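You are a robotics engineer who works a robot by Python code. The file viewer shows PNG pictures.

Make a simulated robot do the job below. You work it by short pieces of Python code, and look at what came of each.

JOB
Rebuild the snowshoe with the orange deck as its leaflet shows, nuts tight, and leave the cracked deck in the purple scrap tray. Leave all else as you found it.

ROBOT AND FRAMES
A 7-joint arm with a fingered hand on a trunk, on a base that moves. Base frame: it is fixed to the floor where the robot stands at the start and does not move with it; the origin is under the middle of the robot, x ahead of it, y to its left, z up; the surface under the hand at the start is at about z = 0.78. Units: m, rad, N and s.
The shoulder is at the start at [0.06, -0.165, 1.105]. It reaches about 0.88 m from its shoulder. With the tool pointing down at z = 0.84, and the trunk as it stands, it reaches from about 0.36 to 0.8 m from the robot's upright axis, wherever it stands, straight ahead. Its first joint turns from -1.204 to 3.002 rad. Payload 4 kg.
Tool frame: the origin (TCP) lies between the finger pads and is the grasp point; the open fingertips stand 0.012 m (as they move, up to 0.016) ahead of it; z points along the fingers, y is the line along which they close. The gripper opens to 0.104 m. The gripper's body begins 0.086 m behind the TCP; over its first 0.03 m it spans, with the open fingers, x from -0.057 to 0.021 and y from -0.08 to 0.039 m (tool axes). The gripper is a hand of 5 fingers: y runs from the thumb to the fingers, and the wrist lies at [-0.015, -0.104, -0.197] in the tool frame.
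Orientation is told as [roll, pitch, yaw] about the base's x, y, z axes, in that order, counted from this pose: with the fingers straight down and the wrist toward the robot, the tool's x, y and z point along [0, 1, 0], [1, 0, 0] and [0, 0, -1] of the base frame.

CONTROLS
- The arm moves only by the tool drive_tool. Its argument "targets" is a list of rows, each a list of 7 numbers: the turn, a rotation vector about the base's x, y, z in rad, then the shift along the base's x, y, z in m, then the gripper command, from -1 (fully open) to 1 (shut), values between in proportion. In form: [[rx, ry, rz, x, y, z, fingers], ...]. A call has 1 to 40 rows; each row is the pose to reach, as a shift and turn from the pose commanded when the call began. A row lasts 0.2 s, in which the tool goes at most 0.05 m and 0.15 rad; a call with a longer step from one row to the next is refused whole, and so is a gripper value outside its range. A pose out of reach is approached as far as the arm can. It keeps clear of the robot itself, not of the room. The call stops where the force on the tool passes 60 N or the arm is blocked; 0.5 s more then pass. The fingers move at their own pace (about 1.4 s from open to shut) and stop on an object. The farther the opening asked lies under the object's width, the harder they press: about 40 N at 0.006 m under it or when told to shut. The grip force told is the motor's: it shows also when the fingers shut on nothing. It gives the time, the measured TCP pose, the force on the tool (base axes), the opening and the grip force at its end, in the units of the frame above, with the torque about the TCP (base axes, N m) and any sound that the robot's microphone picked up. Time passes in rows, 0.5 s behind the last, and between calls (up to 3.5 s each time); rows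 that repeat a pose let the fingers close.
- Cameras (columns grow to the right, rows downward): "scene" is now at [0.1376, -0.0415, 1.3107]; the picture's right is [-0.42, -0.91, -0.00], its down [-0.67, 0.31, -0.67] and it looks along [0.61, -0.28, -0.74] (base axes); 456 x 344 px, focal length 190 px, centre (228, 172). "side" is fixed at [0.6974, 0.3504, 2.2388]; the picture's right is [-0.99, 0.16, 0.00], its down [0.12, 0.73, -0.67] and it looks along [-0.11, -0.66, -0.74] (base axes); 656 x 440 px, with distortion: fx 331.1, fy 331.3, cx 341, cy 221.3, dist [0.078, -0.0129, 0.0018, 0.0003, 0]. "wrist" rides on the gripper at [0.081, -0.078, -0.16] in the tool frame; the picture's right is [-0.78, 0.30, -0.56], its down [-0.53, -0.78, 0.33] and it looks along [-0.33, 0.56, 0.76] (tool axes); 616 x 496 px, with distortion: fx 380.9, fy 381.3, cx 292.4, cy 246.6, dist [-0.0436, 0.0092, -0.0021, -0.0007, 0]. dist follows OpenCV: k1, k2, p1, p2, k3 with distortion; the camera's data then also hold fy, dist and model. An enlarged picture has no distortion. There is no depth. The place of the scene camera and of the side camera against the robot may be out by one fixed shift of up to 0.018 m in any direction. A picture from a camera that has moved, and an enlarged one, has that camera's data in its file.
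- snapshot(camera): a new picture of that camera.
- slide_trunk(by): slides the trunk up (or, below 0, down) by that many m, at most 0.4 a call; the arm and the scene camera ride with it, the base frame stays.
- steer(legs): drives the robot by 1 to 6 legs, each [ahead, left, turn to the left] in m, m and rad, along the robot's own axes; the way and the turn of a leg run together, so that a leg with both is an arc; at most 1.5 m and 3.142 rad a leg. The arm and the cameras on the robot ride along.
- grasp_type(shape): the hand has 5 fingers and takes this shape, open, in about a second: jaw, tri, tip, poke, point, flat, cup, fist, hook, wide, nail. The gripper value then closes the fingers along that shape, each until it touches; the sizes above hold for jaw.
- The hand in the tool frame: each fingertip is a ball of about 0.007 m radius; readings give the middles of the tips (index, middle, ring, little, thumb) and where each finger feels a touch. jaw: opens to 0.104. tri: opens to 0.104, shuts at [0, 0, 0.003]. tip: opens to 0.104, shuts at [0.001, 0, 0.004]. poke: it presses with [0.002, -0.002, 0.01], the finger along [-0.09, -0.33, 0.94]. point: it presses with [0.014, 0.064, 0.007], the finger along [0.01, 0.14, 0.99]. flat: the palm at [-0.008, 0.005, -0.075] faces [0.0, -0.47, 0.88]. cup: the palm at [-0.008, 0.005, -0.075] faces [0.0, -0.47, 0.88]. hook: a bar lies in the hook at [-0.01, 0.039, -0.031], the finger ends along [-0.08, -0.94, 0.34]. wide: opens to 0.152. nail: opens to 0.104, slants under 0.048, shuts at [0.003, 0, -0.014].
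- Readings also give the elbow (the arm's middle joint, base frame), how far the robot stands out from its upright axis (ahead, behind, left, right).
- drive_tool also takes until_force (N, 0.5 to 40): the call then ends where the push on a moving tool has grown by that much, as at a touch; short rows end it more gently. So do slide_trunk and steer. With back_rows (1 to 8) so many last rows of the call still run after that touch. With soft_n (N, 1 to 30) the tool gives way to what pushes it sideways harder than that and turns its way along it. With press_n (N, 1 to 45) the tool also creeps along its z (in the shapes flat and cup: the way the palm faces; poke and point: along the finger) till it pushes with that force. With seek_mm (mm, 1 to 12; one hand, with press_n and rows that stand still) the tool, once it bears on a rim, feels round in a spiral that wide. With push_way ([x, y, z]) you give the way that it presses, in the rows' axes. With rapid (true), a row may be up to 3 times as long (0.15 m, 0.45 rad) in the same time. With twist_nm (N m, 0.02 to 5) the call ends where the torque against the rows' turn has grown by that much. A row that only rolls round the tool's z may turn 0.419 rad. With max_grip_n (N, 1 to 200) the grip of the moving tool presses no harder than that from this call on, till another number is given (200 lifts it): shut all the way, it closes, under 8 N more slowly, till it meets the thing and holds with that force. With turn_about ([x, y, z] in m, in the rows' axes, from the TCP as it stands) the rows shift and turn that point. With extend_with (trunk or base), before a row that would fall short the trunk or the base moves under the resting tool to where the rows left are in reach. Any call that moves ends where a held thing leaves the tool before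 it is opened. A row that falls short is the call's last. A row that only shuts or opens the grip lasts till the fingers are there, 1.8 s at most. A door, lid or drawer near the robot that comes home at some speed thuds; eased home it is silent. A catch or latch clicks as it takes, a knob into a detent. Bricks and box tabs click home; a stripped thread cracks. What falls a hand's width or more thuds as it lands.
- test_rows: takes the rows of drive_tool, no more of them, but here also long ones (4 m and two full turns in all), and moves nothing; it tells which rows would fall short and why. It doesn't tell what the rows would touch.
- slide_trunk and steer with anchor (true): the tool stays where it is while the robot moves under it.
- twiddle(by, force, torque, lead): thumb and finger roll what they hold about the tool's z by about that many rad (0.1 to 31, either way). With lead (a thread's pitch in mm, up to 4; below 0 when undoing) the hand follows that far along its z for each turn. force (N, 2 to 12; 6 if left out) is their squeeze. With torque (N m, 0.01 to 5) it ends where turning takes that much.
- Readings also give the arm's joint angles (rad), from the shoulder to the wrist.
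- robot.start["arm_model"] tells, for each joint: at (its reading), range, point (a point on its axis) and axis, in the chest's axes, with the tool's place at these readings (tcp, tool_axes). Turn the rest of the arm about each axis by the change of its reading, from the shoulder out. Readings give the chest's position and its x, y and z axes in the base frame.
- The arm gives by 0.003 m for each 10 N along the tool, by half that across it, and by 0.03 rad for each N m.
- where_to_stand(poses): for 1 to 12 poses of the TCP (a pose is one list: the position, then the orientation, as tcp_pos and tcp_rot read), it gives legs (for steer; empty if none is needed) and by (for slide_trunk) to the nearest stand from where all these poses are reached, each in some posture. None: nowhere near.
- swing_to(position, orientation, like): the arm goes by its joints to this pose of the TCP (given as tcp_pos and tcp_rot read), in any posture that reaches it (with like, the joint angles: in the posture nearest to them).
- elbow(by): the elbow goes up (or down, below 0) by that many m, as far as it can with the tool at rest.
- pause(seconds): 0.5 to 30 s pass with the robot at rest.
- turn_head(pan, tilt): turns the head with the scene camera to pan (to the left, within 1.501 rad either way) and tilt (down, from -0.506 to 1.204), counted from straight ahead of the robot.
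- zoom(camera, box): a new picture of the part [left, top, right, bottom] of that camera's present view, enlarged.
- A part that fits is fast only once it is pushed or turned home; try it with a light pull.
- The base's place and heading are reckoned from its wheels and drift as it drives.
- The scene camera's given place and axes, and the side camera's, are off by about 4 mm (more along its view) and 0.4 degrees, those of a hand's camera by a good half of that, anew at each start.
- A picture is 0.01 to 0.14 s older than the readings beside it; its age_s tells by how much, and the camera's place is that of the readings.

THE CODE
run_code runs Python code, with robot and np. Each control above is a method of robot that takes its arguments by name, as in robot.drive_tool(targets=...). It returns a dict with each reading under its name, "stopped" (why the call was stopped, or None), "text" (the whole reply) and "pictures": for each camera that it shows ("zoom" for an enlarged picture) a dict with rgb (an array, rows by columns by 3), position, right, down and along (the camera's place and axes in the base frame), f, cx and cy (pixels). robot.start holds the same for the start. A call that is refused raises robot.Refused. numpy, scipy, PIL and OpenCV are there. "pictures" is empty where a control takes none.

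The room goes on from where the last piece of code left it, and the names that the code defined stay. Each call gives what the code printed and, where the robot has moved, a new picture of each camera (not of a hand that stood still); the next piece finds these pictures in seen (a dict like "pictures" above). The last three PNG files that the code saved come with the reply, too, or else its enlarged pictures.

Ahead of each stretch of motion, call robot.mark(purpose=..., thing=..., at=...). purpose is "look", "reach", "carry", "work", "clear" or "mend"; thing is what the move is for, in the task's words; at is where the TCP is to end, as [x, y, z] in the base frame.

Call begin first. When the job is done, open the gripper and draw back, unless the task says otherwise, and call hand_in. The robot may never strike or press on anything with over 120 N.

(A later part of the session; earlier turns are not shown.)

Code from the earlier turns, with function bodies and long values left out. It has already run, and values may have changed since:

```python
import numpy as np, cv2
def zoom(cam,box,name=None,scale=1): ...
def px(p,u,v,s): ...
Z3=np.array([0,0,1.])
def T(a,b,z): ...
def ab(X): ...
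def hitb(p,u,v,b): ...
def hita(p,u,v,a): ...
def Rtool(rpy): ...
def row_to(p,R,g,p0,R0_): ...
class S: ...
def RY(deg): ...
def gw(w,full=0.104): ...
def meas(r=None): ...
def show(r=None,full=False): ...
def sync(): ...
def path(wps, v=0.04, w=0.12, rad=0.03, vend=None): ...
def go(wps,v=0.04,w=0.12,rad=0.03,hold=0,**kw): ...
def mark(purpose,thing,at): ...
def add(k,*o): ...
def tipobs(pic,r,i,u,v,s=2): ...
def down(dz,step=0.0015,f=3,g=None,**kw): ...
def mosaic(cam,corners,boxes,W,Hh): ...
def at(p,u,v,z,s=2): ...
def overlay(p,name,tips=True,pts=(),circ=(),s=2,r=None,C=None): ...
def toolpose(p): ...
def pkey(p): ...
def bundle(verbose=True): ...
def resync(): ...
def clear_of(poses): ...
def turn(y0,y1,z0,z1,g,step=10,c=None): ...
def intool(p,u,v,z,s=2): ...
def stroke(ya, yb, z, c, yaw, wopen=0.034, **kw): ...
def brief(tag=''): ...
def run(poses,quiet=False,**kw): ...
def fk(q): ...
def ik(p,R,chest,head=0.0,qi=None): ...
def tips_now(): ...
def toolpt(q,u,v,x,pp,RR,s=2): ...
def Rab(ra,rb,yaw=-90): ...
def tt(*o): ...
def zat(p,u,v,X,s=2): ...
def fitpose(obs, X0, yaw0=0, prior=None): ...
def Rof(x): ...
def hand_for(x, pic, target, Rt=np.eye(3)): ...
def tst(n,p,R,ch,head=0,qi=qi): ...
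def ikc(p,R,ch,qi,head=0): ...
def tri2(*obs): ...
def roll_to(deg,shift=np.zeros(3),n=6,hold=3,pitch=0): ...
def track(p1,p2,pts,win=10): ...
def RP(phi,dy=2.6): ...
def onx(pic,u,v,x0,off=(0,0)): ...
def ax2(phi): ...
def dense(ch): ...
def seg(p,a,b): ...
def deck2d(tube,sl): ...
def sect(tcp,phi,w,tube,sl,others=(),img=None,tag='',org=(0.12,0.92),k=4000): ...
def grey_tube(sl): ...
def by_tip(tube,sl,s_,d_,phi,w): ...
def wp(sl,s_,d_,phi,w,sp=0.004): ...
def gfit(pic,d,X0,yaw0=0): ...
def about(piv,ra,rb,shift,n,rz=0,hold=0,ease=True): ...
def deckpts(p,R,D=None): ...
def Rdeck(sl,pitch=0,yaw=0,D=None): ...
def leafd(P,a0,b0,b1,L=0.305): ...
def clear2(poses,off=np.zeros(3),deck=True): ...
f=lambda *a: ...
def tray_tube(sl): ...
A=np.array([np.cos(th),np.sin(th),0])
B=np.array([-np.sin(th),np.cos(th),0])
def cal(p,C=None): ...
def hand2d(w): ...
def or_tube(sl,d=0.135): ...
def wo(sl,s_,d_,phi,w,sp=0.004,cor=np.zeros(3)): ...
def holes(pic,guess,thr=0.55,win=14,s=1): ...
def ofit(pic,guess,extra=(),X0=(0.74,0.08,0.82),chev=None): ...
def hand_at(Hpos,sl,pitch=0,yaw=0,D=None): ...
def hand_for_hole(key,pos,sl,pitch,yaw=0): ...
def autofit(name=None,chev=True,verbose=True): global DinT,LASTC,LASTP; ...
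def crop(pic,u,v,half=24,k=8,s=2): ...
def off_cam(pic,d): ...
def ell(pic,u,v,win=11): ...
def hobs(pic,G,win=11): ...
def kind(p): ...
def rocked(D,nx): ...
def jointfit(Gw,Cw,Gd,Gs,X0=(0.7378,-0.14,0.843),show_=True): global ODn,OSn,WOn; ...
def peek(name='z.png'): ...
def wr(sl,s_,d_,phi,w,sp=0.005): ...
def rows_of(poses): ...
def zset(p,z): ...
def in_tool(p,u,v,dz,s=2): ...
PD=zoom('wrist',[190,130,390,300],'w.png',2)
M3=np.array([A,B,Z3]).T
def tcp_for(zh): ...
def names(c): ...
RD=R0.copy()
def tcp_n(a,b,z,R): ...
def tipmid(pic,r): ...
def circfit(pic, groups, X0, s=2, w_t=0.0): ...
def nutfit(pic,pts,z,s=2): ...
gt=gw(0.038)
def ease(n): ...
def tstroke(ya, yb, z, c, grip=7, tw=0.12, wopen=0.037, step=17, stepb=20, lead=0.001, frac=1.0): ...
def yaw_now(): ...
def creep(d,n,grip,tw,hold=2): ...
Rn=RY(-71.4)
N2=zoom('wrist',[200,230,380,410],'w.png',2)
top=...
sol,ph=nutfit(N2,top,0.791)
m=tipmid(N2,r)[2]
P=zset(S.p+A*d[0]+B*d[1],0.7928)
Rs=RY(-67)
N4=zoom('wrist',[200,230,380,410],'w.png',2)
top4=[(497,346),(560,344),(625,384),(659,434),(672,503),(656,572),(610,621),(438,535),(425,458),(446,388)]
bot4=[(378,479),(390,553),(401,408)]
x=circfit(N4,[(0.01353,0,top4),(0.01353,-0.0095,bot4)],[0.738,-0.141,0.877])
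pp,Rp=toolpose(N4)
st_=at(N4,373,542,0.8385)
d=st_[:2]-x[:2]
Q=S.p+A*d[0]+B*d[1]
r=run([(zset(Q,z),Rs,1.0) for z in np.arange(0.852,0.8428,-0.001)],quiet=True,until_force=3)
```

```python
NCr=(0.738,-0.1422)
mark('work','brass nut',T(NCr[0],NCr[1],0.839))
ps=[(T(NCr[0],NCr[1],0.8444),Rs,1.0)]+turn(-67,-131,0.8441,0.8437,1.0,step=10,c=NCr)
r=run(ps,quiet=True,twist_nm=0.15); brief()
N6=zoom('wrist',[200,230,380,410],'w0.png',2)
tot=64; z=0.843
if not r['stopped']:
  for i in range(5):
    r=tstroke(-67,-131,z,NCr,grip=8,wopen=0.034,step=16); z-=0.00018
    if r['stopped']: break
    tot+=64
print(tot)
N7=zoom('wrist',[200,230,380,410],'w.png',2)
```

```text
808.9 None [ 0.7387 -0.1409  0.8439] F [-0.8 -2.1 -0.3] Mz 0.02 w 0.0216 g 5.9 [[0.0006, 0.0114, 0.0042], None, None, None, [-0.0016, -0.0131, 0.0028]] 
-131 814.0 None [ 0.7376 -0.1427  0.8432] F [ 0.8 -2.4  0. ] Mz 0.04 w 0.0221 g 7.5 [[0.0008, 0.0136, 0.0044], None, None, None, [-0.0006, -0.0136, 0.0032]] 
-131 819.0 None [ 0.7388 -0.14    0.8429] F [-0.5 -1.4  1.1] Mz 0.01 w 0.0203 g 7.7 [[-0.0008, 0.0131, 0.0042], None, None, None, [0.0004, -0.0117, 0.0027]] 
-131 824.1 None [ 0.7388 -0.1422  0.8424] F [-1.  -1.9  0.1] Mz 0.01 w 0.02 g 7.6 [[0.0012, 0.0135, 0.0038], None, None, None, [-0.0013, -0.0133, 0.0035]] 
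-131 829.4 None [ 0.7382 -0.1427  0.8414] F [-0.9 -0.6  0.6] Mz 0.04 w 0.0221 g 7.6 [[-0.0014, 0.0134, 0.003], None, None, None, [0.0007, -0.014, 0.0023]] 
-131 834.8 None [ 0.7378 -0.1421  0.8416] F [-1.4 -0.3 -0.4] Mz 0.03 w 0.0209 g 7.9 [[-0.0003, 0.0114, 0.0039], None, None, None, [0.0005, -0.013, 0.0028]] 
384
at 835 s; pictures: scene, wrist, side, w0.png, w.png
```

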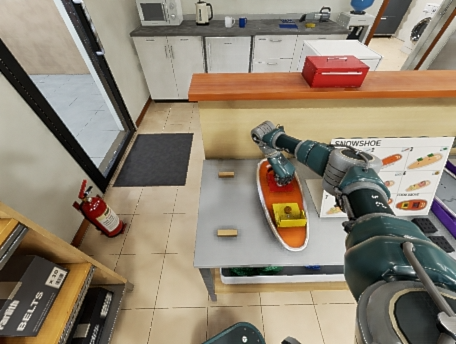

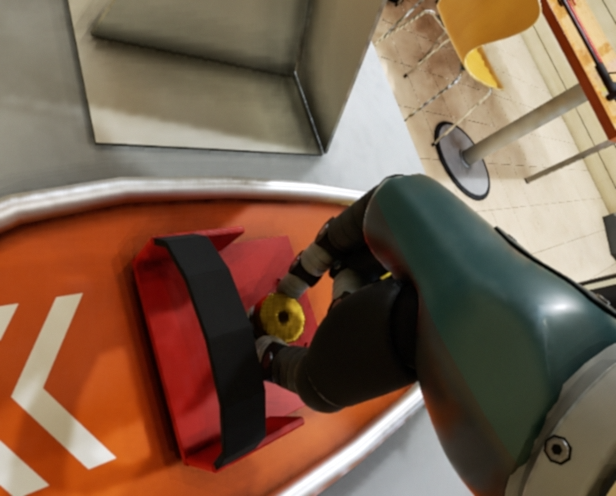

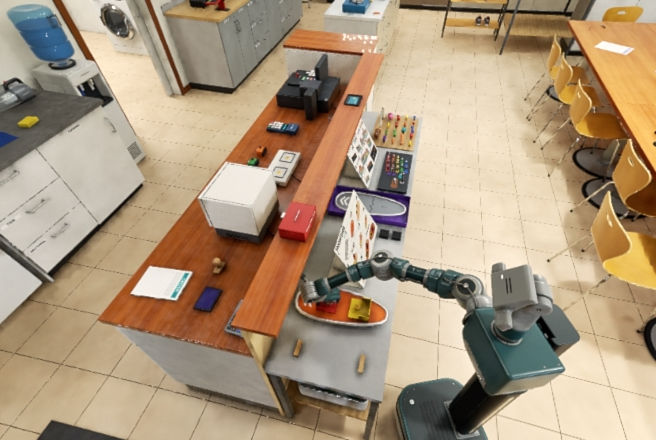

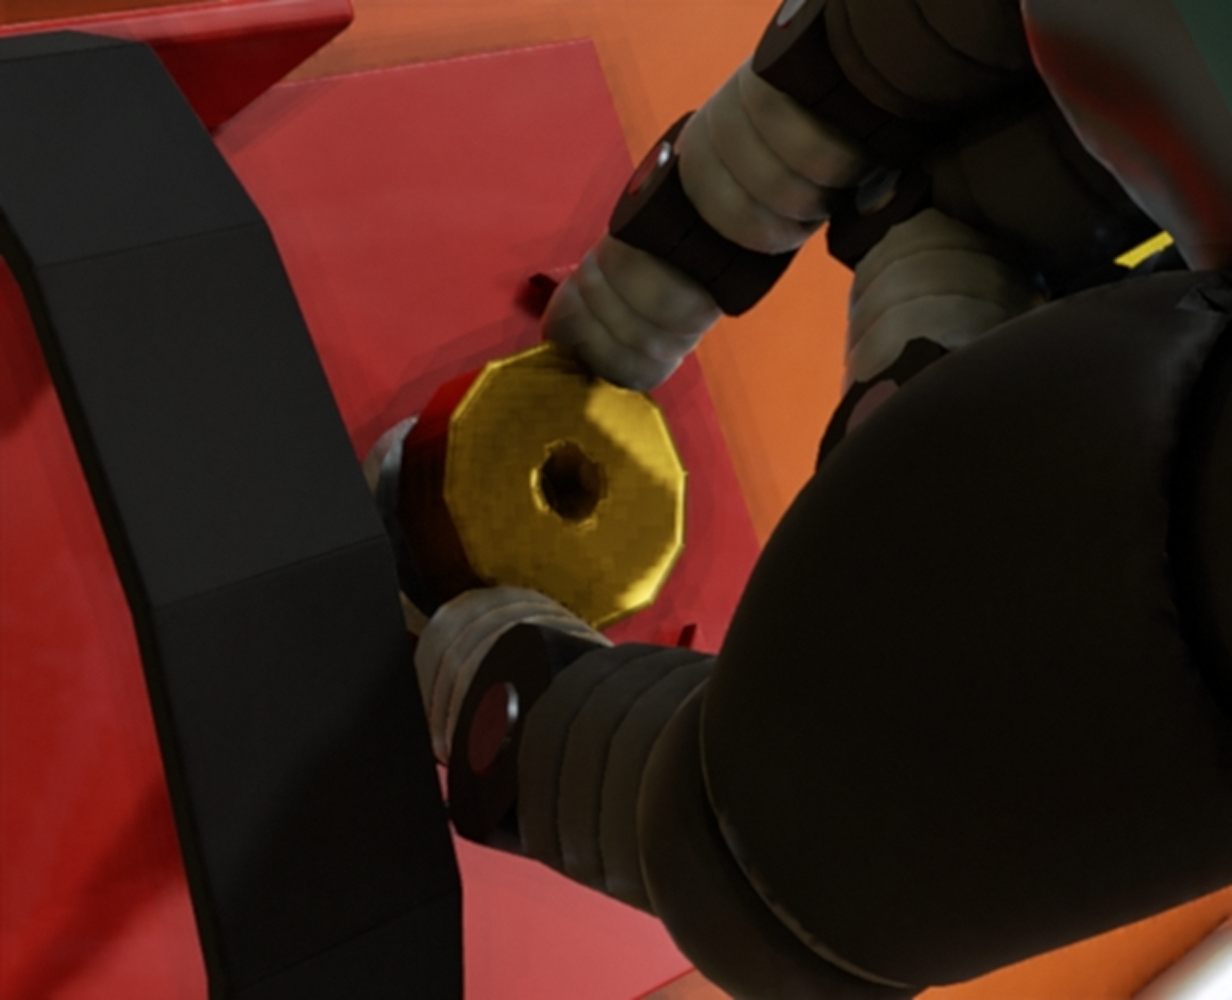

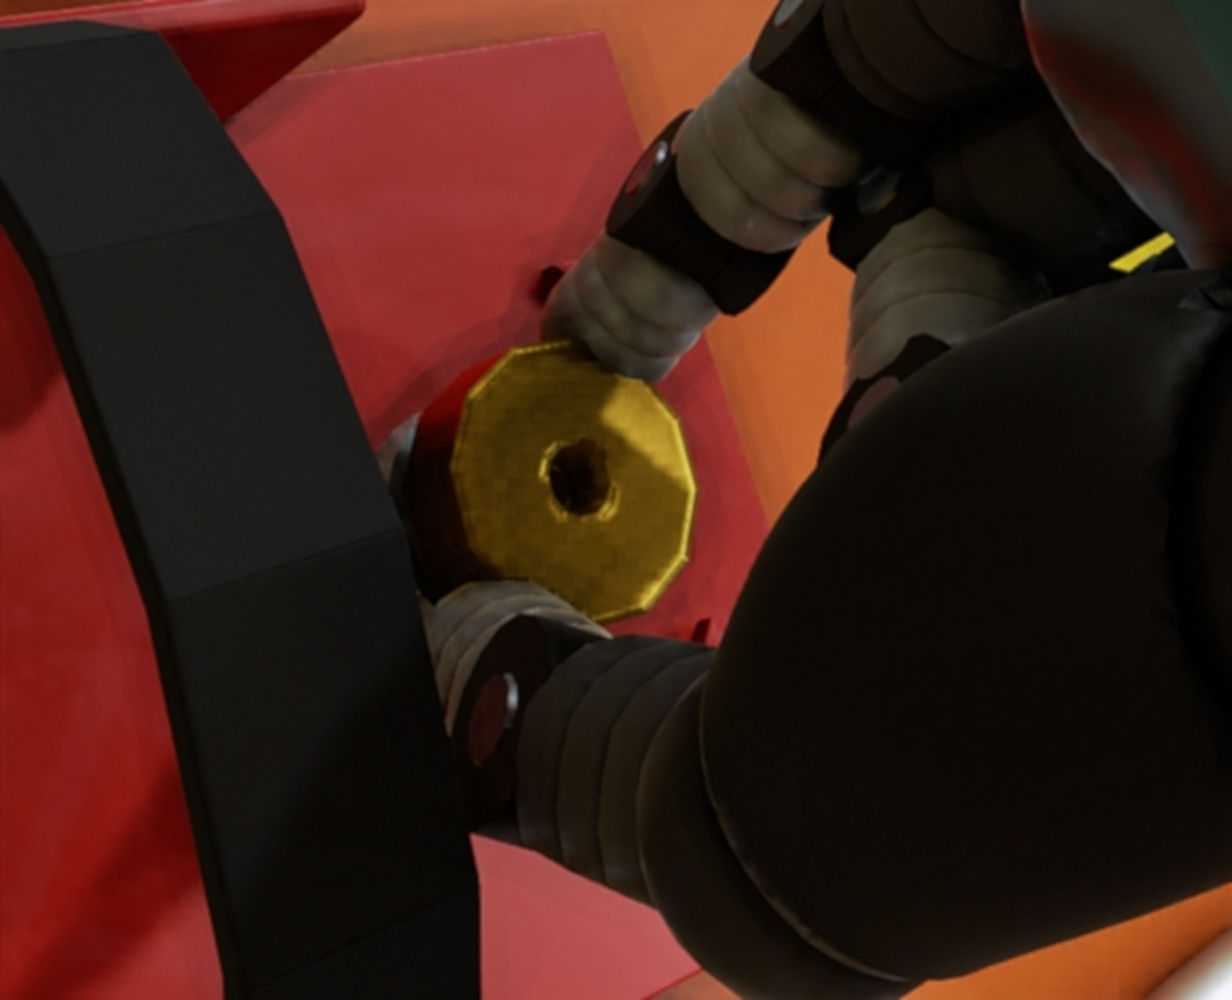

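```python
print(np.round(ab(np.array(S.r['elbow'])),3))
NCr=(0.7378,-0.1425)
for i in range(9):
    r=tstroke(-67,-131,z,NCr,grip=8,wopen=0.034,step=16); z-=0.00018
    if r['stopped']: break
    tot+=64
print(tot,z)
N8=zoom('wrist',[200,230,380,410],'w.png',2)
```

```text
[ 0.519 -0.189  1.129]
-131 840.0 None [ 0.738  -0.1413  0.8422] F [-1.9 -2.7  0.5] Mz 0.03 w 0.0201 g 7.8 [[0.0017, 0.0116, 0.0037], None, None, None, [-0.0012, -0.0128, 0.0025]] 
-131 845.4 None [ 0.7383 -0.1412  0.8424] F [0.8 1.2 1.3] Mz 0.03 w 0.0232 g 7.3 [[-0.0011, 0.0133, 0.003], None, None, None, [0.0002, -0.0136, 0.0028]] 
-131 850.8 None [ 0.7383 -0.1412  0.8421] F [-0.5  2.2  0.7] Mz 0.04 w 0.0213 g 7.5 [[0.0, 0.0122, 0.0034], None, None, None, [-0.0009, -0.013, 0.0028]] 
-131 856.6 None [ 0.7403 -0.1427  0.8416] F [-0.9 -0.1  0.2] Mz -0.02 w 0.0205 g 7.7 [[0.0017, 0.0137, 0.0039], None, None, None, [-0.0006, -0.0115, 0.0031]] 
-131 862.5 None [ 0.7396 -0.1402  0.8416] F [-0.7 -0.4 -0.3] Mz 0.02 w 0.0232 g 8.3 [[-0.0009, 0.0127, 0.0041], None, None, None, [0.0004, -0.0125, 0.0027]] 
-131 868.4 None [ 0.7397 -0.1428  0.8414] F [-2.5  1.2  0.3] Mz -0.01 w 0.02 g 8.1 [[0.0013, 0.0117, 0.0033], None, None, None, [-0.0005, -0.013, 0.003]] 
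-131 873.5 None [ 0.7399 -0.1425  0.8412] F [-1.2 -0.1  0.1] Mz 0.06 w 0.0226 g 8.0 [[0.0011, 0.0111, 0.0043], None, None, None, [-0.0019, -0.0131, 0.0032]] 
-131 878.7 None [ 0.7386 -0.1408  0.8418] F [-2.1  0.3 -0.4] Mz 0.02 w 0.0199 g 8.3 [[-0.0009, 0.0131, 0.0036], None, None, None, [0.0005, -0.0128, 0.0022]] 
-131 884.0 None [ 0.7382 -0.1421  0.8413] F [-1.4 -0.3  1.3] Mz 0.01 w 0.0207 g 8.1 [[-0.0007, 0.0119, 0.0036], None, None, None, [-0.0014, -0.0132, 0.0034]] 
960 0.8404800000000006
at 884 s; pictures: scene, wrist, side, w.png
```

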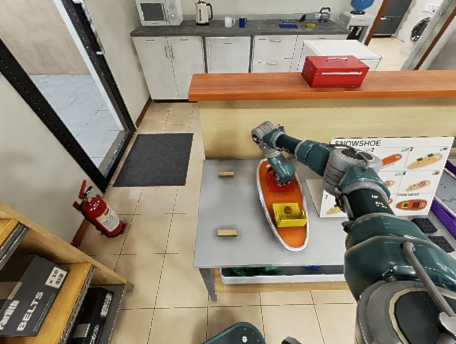

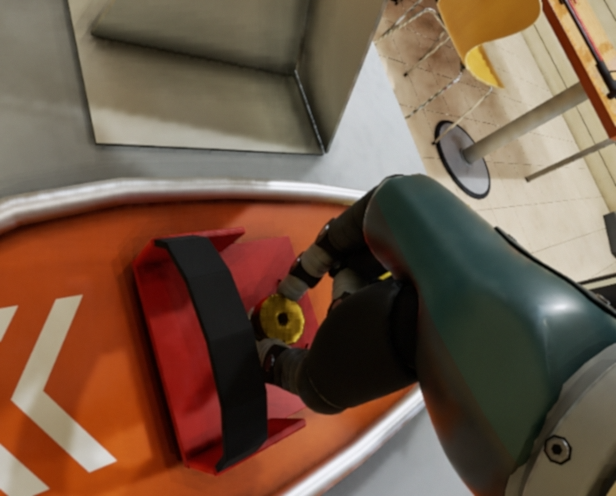

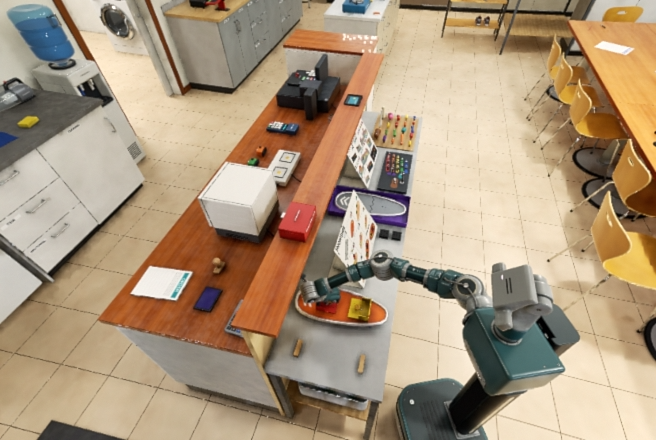

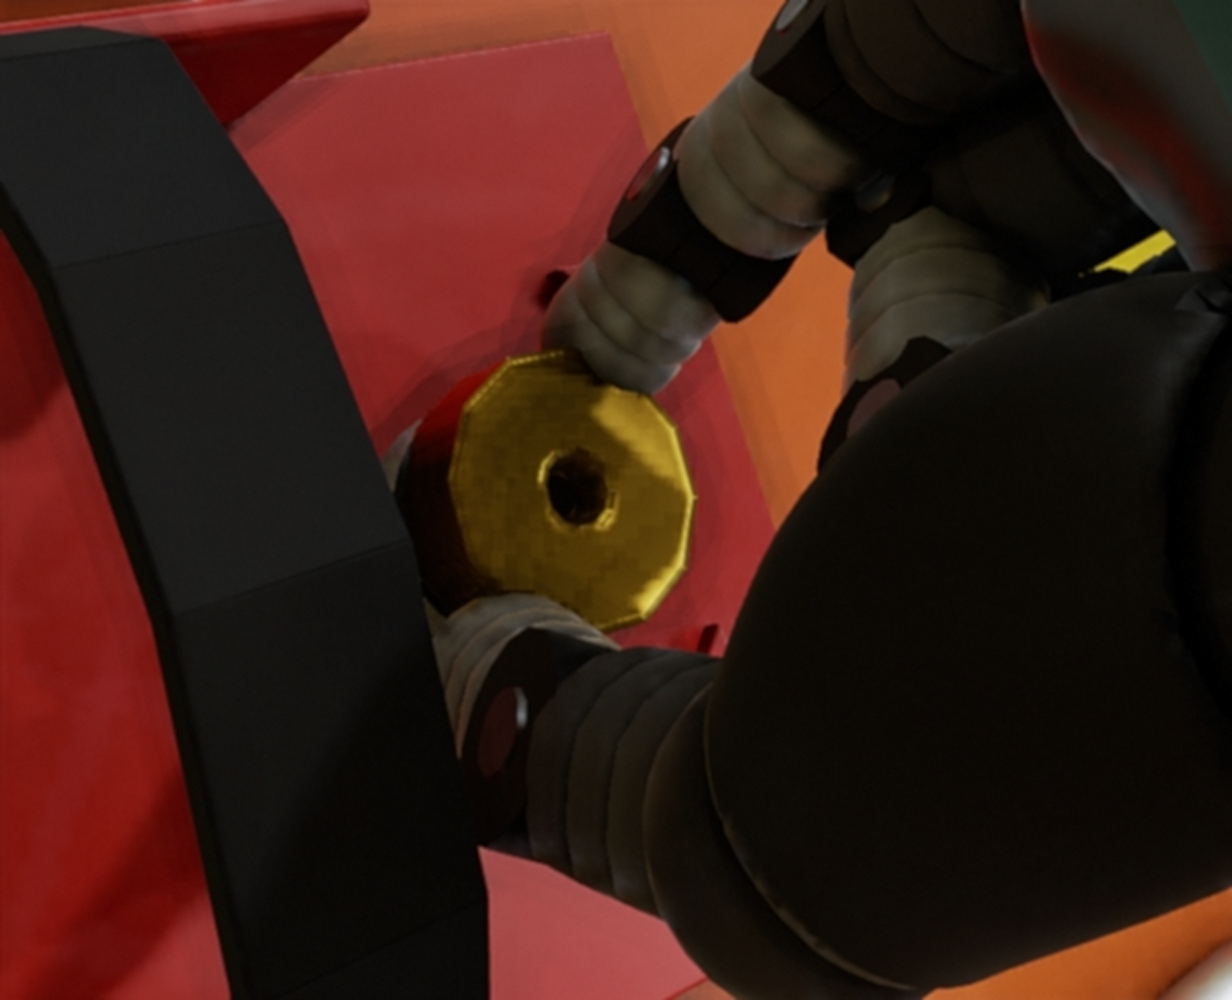

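```python
NCr=(0.7375,-0.1424)
for i in range(12):
    r=tstroke(-67,-131,z,NCr,grip=8 if tot<1340 else 14,wopen=0.034,step=16 if tot<1340 else 12,tw=0.12,lead=0.0007); z=max(z-0.00018,0.8388)
    if r['stopped']: break
    tot+=64
    if r['moment'][2]>0.1: break
print(tot,z,yaw_now())
N9=zoom('wrist',[200,230,380,410],'w.png',2)
```

```text
-131 889.1 None [ 0.7389 -0.1435  0.8397] F [ 0.4 -2.2  0.6] Mz 0.01 w 0.0219 g 3.8 [[0.0002, 0.0108, 0.0042], None, None, None, [0.0005, -0.013, 0.0031]] 
-131 894.2 None [ 0.738  -0.1413  0.8394] F [ 0.4  0.8 -0.3] Mz 0.07 w 0.0194 g 8.2 [[0.0014, 0.0121, 0.0045], None, None, None, [-0.0021, -0.014, 0.0028]] 
-131 899.8 None [ 0.7377 -0.1406  0.8412] F [-1.6  0.7 -0.4] Mz -0.02 w 0.0199 g 3.8 [[0.002, 0.0125, 0.005], None, None, None, [0.002, -0.0131, 0.0023]] 
-131 905.9 None [ 0.7397 -0.142   0.84  ] F [-0.1  2.5  1.7] Mz 0.01 w 0.0182 g 7.1 [[-0.0001, 0.0115, 0.0042], None, None, None, [0.0004, -0.0132, 0.0042]] 
-131 911.3 None [ 0.7386 -0.1425  0.8391] F [-1.1  1.2 -0.5] Mz 0.02 w 0.0207 g 8.0 [[0.0011, 0.0115, 0.0039], None, None, None, [-0.0016, -0.0128, 0.0027]] 
-131 917.3 None [ 0.7378 -0.1408  0.8394] F [-0.1  0.5 -0.4] Mz 0.07 w 0.0231 g 7.9 [[-0.0003, 0.013, 0.0036], None, None, None, [0.0021, -0.0138, 0.0026]] 
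-131 923.2 None [ 0.7386 -0.1409  0.8408] F [-0.8  1.3  0.9] Mz -0.01 w 0.0194 g 14.3 [[-0.0003, 0.0112, 0.0043], None, None, None, [0.0001, -0.0133, 0.0033]] 
-131 929.6 None [ 0.7378 -0.142   0.8389] F [-0.9 -0.1  0.9] Mz 0.03 w 0.0205 g 14.0 [[0.001, 0.0121, 0.0041], None, None, None, [-0.0016, -0.0145, 0.0021]] 
-131 935.4 None [ 0.7385 -0.1404  0.8387] F [-2.4  0.  -0.4] Mz 0.0 w 0.0202 g 14.5 [[-0.0003, 0.0136, 0.003], None, None, None, [0.0006, -0.0131, 0.0024]] 
-131 942.0 None [ 0.738  -0.1413  0.8383] F [ 2.1 -0.6  0.7] Mz 0.11 w 0.023 g 14.1 [[-0.0002, 0.0136, 0.0033], None, None, None, [-0.001, -0.0123, 0.0027]] 
1600 0.8388 -131.0
at 942 s; pictures: scene, wrist, side, w.png
```

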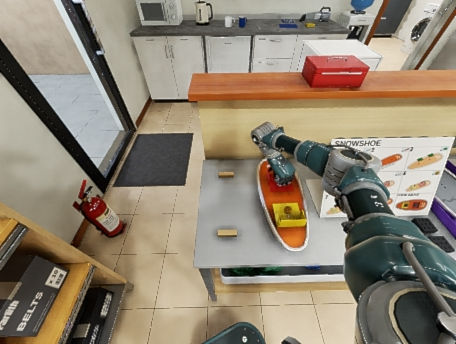

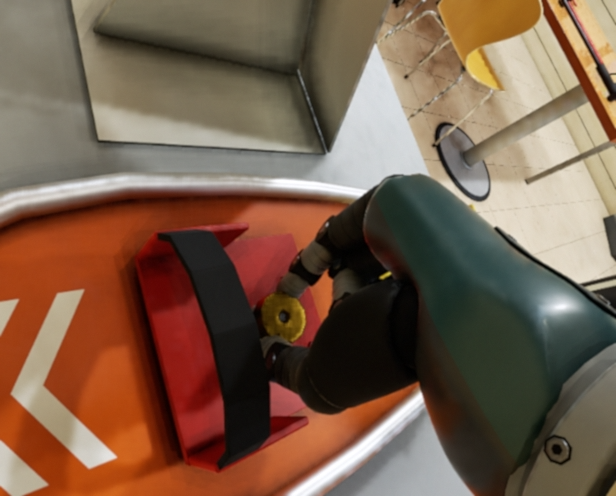

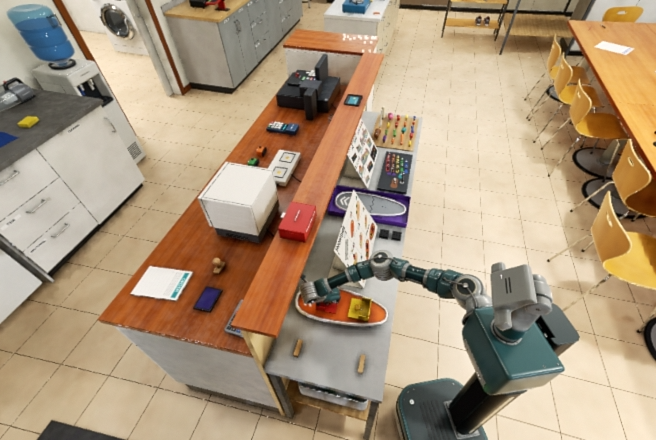

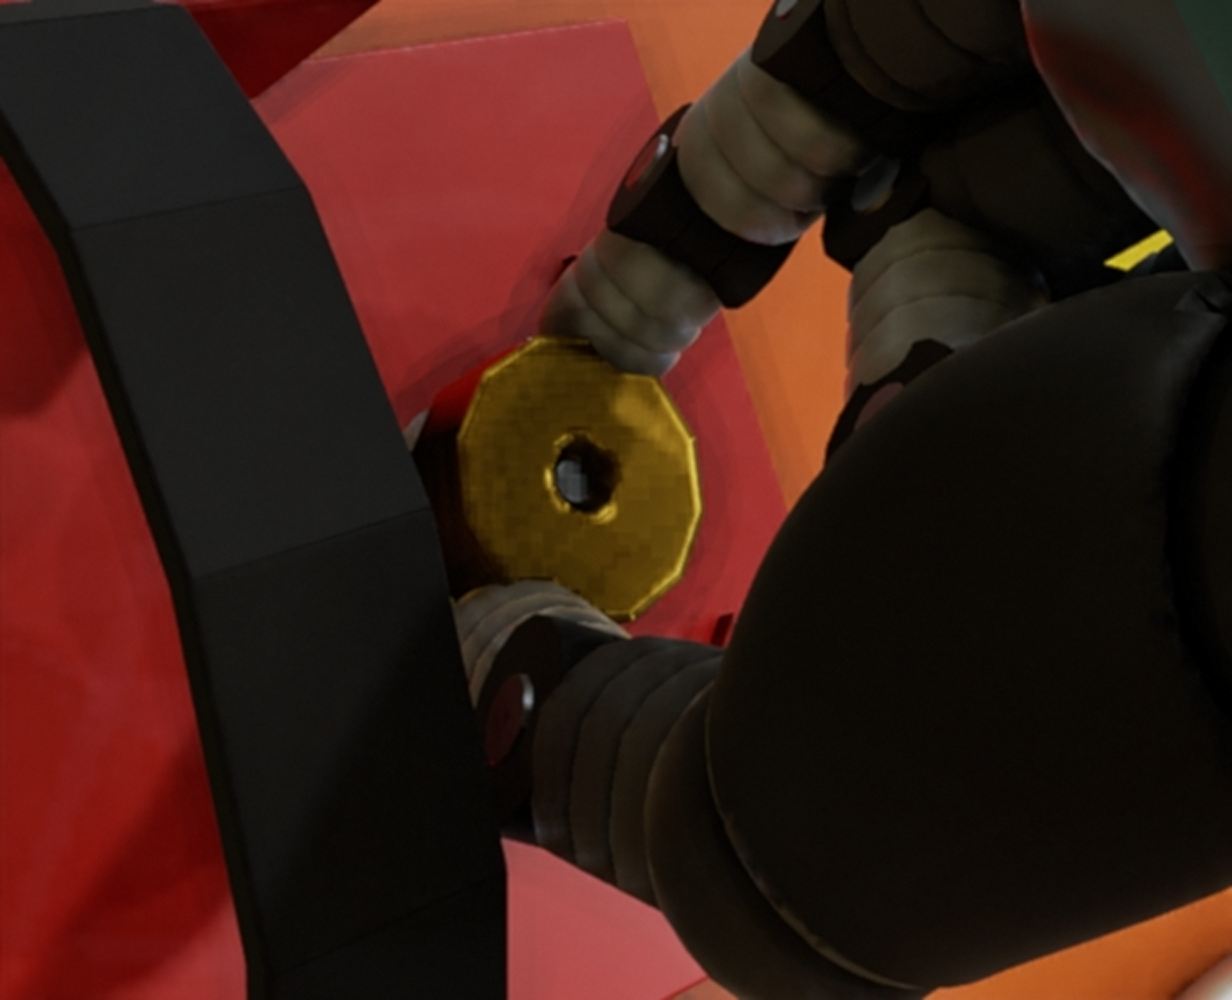

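```python
sol,ph=nutfit(N9,[(529,337),(590,339),(479,374),(457,440),(659,377),(694,439),(702,511),(682,578),(635,618)],0.838)
fl=(ph+30)%30-15; ya=fl+30*np.floor((-64-fl)/30); print(ya)
go_=gw(0.034); y0=yaw_now(); p=S.p.copy()
ps=[(p,S.R,go_)]+[(p,RY(y0+(ya-y0)*t),go_) for t in ease(4)]+[(p,RY(ya),go_),(p,RY(ya),1.0)]
r=run(ps,quiet=True,max_grip_n=28); brief()
N12=zoom('wrist',[200,230,380,410],'w0.png',2)
d=max(-130-ya,-48)
r=creep(d,int(abs(d)/4),30,0.40)
N13=zoom('wrist',[200,230,380,410],'w.png',2)
```

```text
centre [ 0.7379 -0.141 ] R 0.01365 corner phase 3.9 flat normals at -11.1 +30k
-71.06175507369193
 945.9 None [ 0.7378 -0.142   0.84  ] F [-0.4  0.2  0. ] Mz 0.02 w 0.0204 g 27.5 [[0.0009, 0.0134, 0.0033], None, None, None, [-0.0009, -0.0124, 0.0019]] 
-119 949.3 None [ 0.7379 -0.1416  0.8399] F [-1.1  1.   0.3] Mz 0.24 w 0.0184 g 30.1 [[0.0001, 0.0124, 0.0031], None, None, None, [0.0003, -0.0123, 0.0034]]
at 949 s; pictures: scene, wrist, side, w0.png, w.png
```

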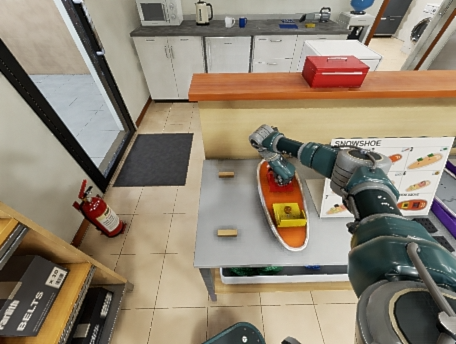

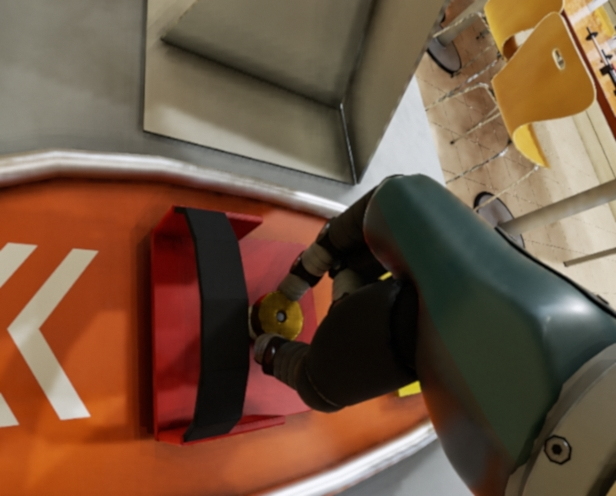

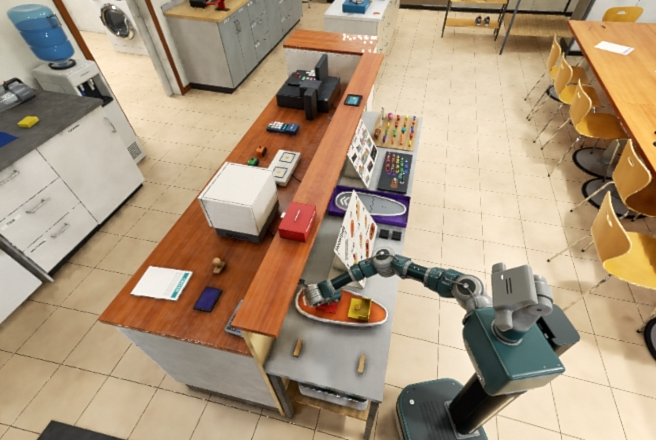

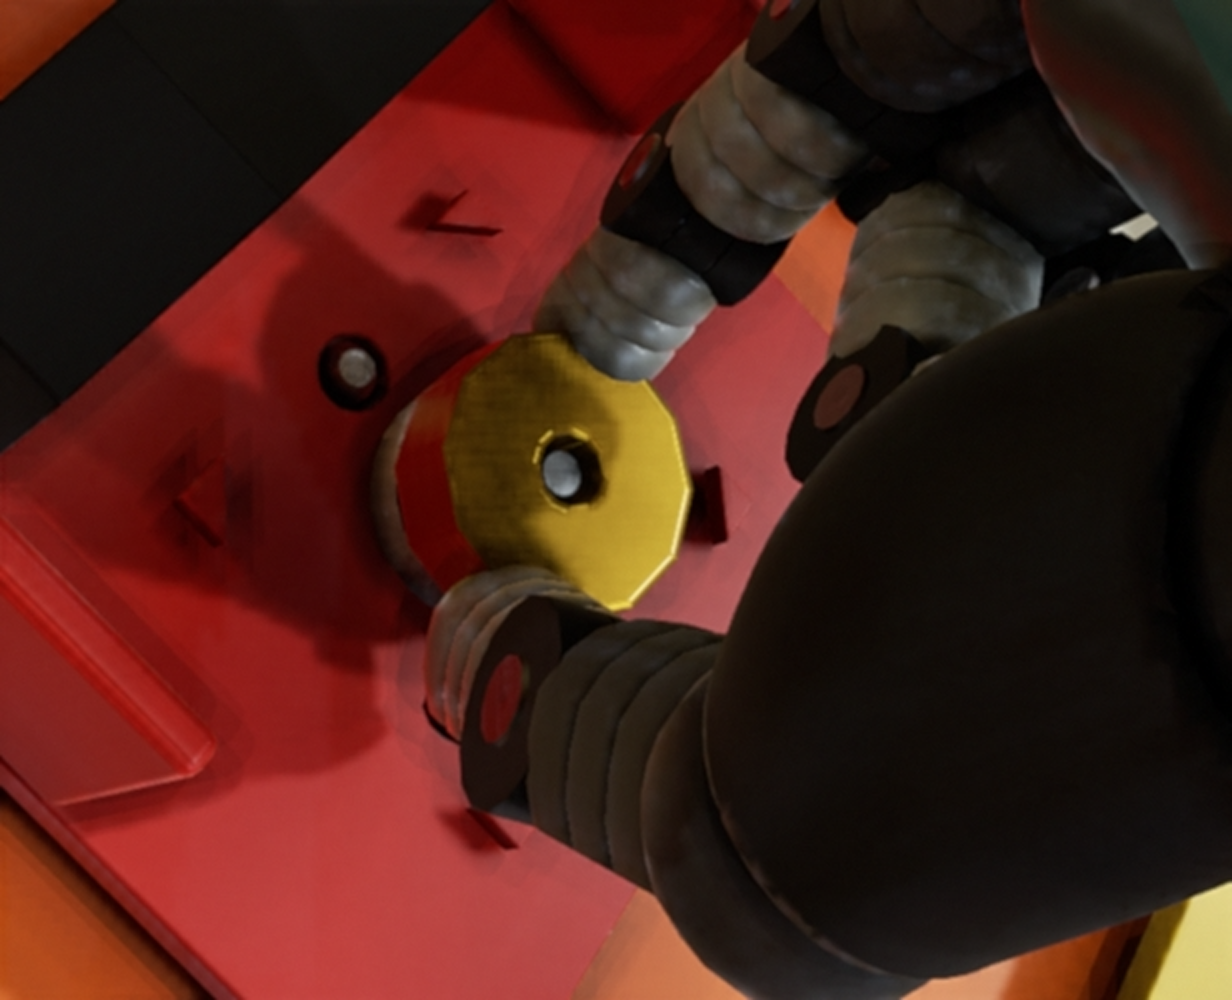

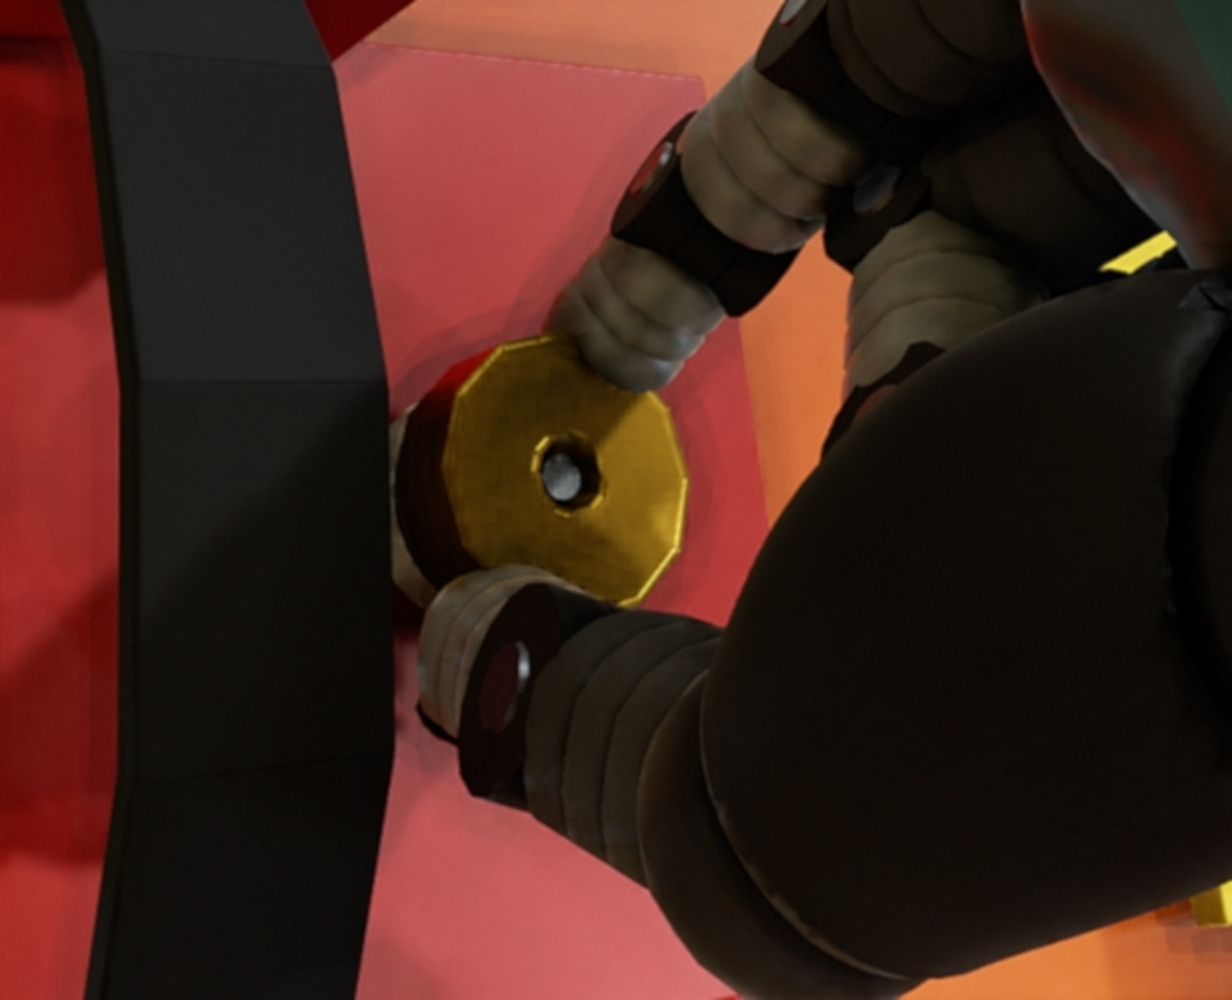

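```python
sol,ph=nutfit(N13,[(498,345),(555,334),(456,393),(442,468),(668,408),(688,480),(681,552),(638,603)],0.838)
fl=(ph+30)%30-15; ya=fl+30*np.floor((-64-fl)/30); print(ya)
y0=yaw_now(); p=S.p.copy()
ps=[(p,S.R,go_)]+[(p,RY(y0+(ya-y0)*t),go_) for t in ease(3)]+[(p,RY(ya),go_),(p,RY(ya),1.0)]
r=run(ps,quiet=True,max_grip_n=30); brief()
d=max(-130-ya,-40)
r=creep(d,int(abs(d)/3.5),32,0.44)
N14=zoom('wrist',[200,230,380,410],'w.png',2)
```

```text
centre [ 0.7369 -0.1423] R 0.0136 corner phase -2.2 flat normals at 12.8 +30k
-77.19503943229316
 953.0 None [ 0.7379 -0.1397  0.8398] F [0.1 1.5 0.9] Mz 0.03 w 0.02 g 30.1 [[-0.0007, 0.0138, 0.0024], None, None, None, [-0.0002, -0.0114, 0.0018]] 
-116 957.9 stopped in row 12: the torque grew by the amount asked; the commanded pose is now the measured one [ 0.738  -0.1401  0.8397] F [0.8 1.4 0.6] Mz 0.41 w 0.0194 g 32.2 [[-0.0012, 0.0144, 0.0026], None, None, None, [0.0015, -0.0122, 0.0014]]
at 958 s; pictures: scene, wrist, side, w.png
```

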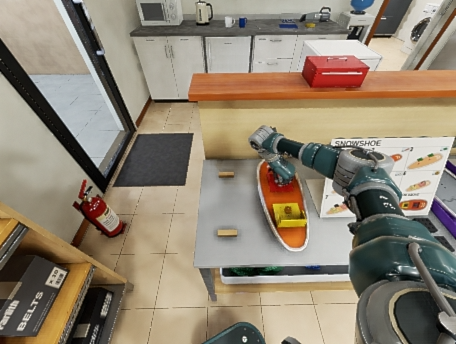

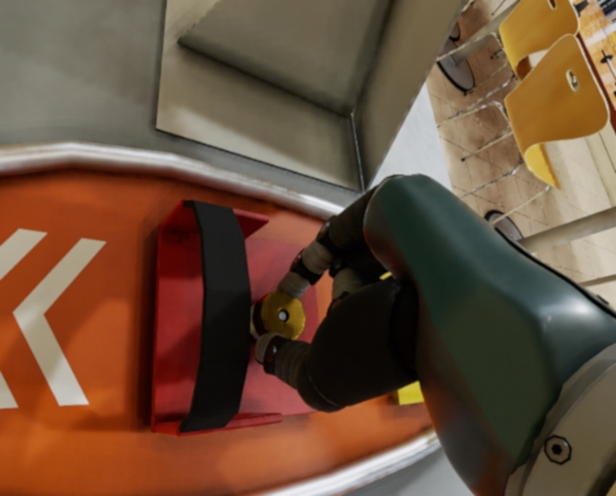

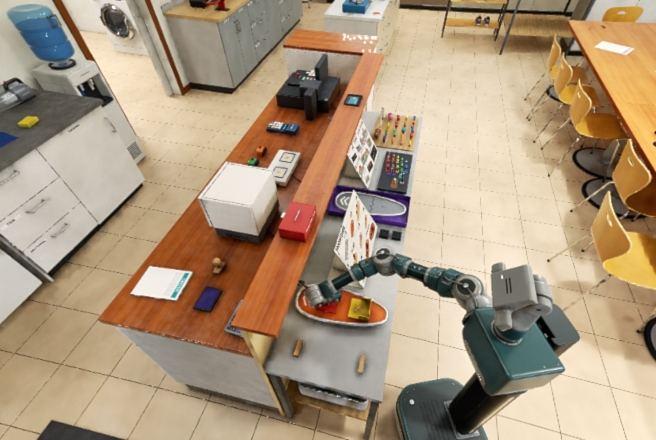

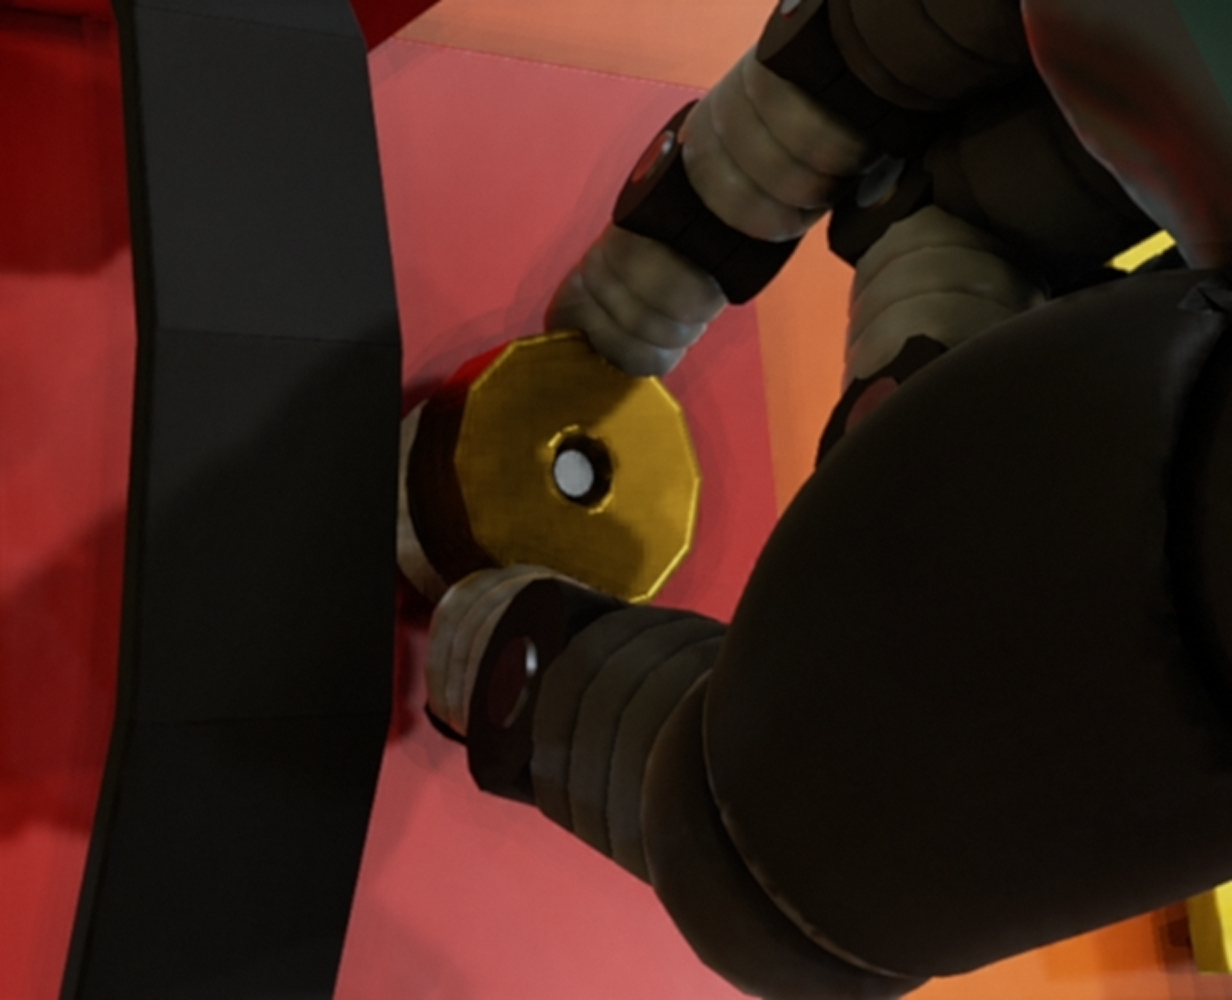

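```python
print(S.r.get('heard'))
for nm,(u,v) in dict(FR=(360,104),NR=(668,337),NL=(547,626),FL=(203,387),y_NR=(1046,604),y_NL=(975,893),y_FL=(680,700)).items(): print(nm,f(PD,u,v,0.803))
p=S.p.copy(); mark('clear','brass nut',T(0.728,-0.142,0.885))
r=run([(p,S.R,go_),(zset(p,0.845),RY(-112),go_),(zset(p,0.857),RY(-105),go_),(zset(p-A*0.003,0.87),RY(-98),go_),(zset(p-A*0.007,0.88),RY(-93),go_),(zset(p-A*0.01,0.885),RD,go_)],quiet=True); brief()
K1=zoom('wrist',[90,200,370,480],'w0.png',2)
Q=T(0.488,-0.6465,0.84)
mark('reach','black pad',zset(Q,0.799))
r=go([(T(0.60,-0.17,0.892),RD,go_),(T(0.50,-0.30,0.88),RD,go_),(T(0.488,-0.62,0.86),RD,go_),(Q,RD,go_,0.02)],quiet=True); brief()
r=robot.grasp_type(shape='tri'); S.r=r; S.g=-1.0; brief()
K2=zoom('wrist',[60,170,380,430],'w.png',2)
```

```text
None
FR [ 0.5816 -0.6689  0.803 ]
NR [ 0.5311 -0.6692  0.803 ]
NL [ 0.5312 -0.6183  0.803 ]
FL [ 0.581  -0.6185  0.803 ]
y_NR [ 0.461  -0.6726  0.803 ]
y_NL [ 0.4606 -0.6221  0.803 ]
y_FL [ 0.511  -0.6206  0.803 ]
 960.6 None [ 0.7286 -0.142   0.885 ] F [-0.1 -0.3  0. ] Mz 0.02 w 0.0346 g 0.2 None 
 965.2 None [ 0.489  -0.6456  0.8413] F [0.1 0.2 0.7] Mz -0.03 w 0.0346 g 0.0 None 
 966.1 None [ 0.4891 -0.6456  0.8413] F [-0.4  1.1 -0.5] Mz -0.01 w 0.0963 g 0.1 None
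at 967 s; pictures: scene, wrist, side, w0.png, w.png
```

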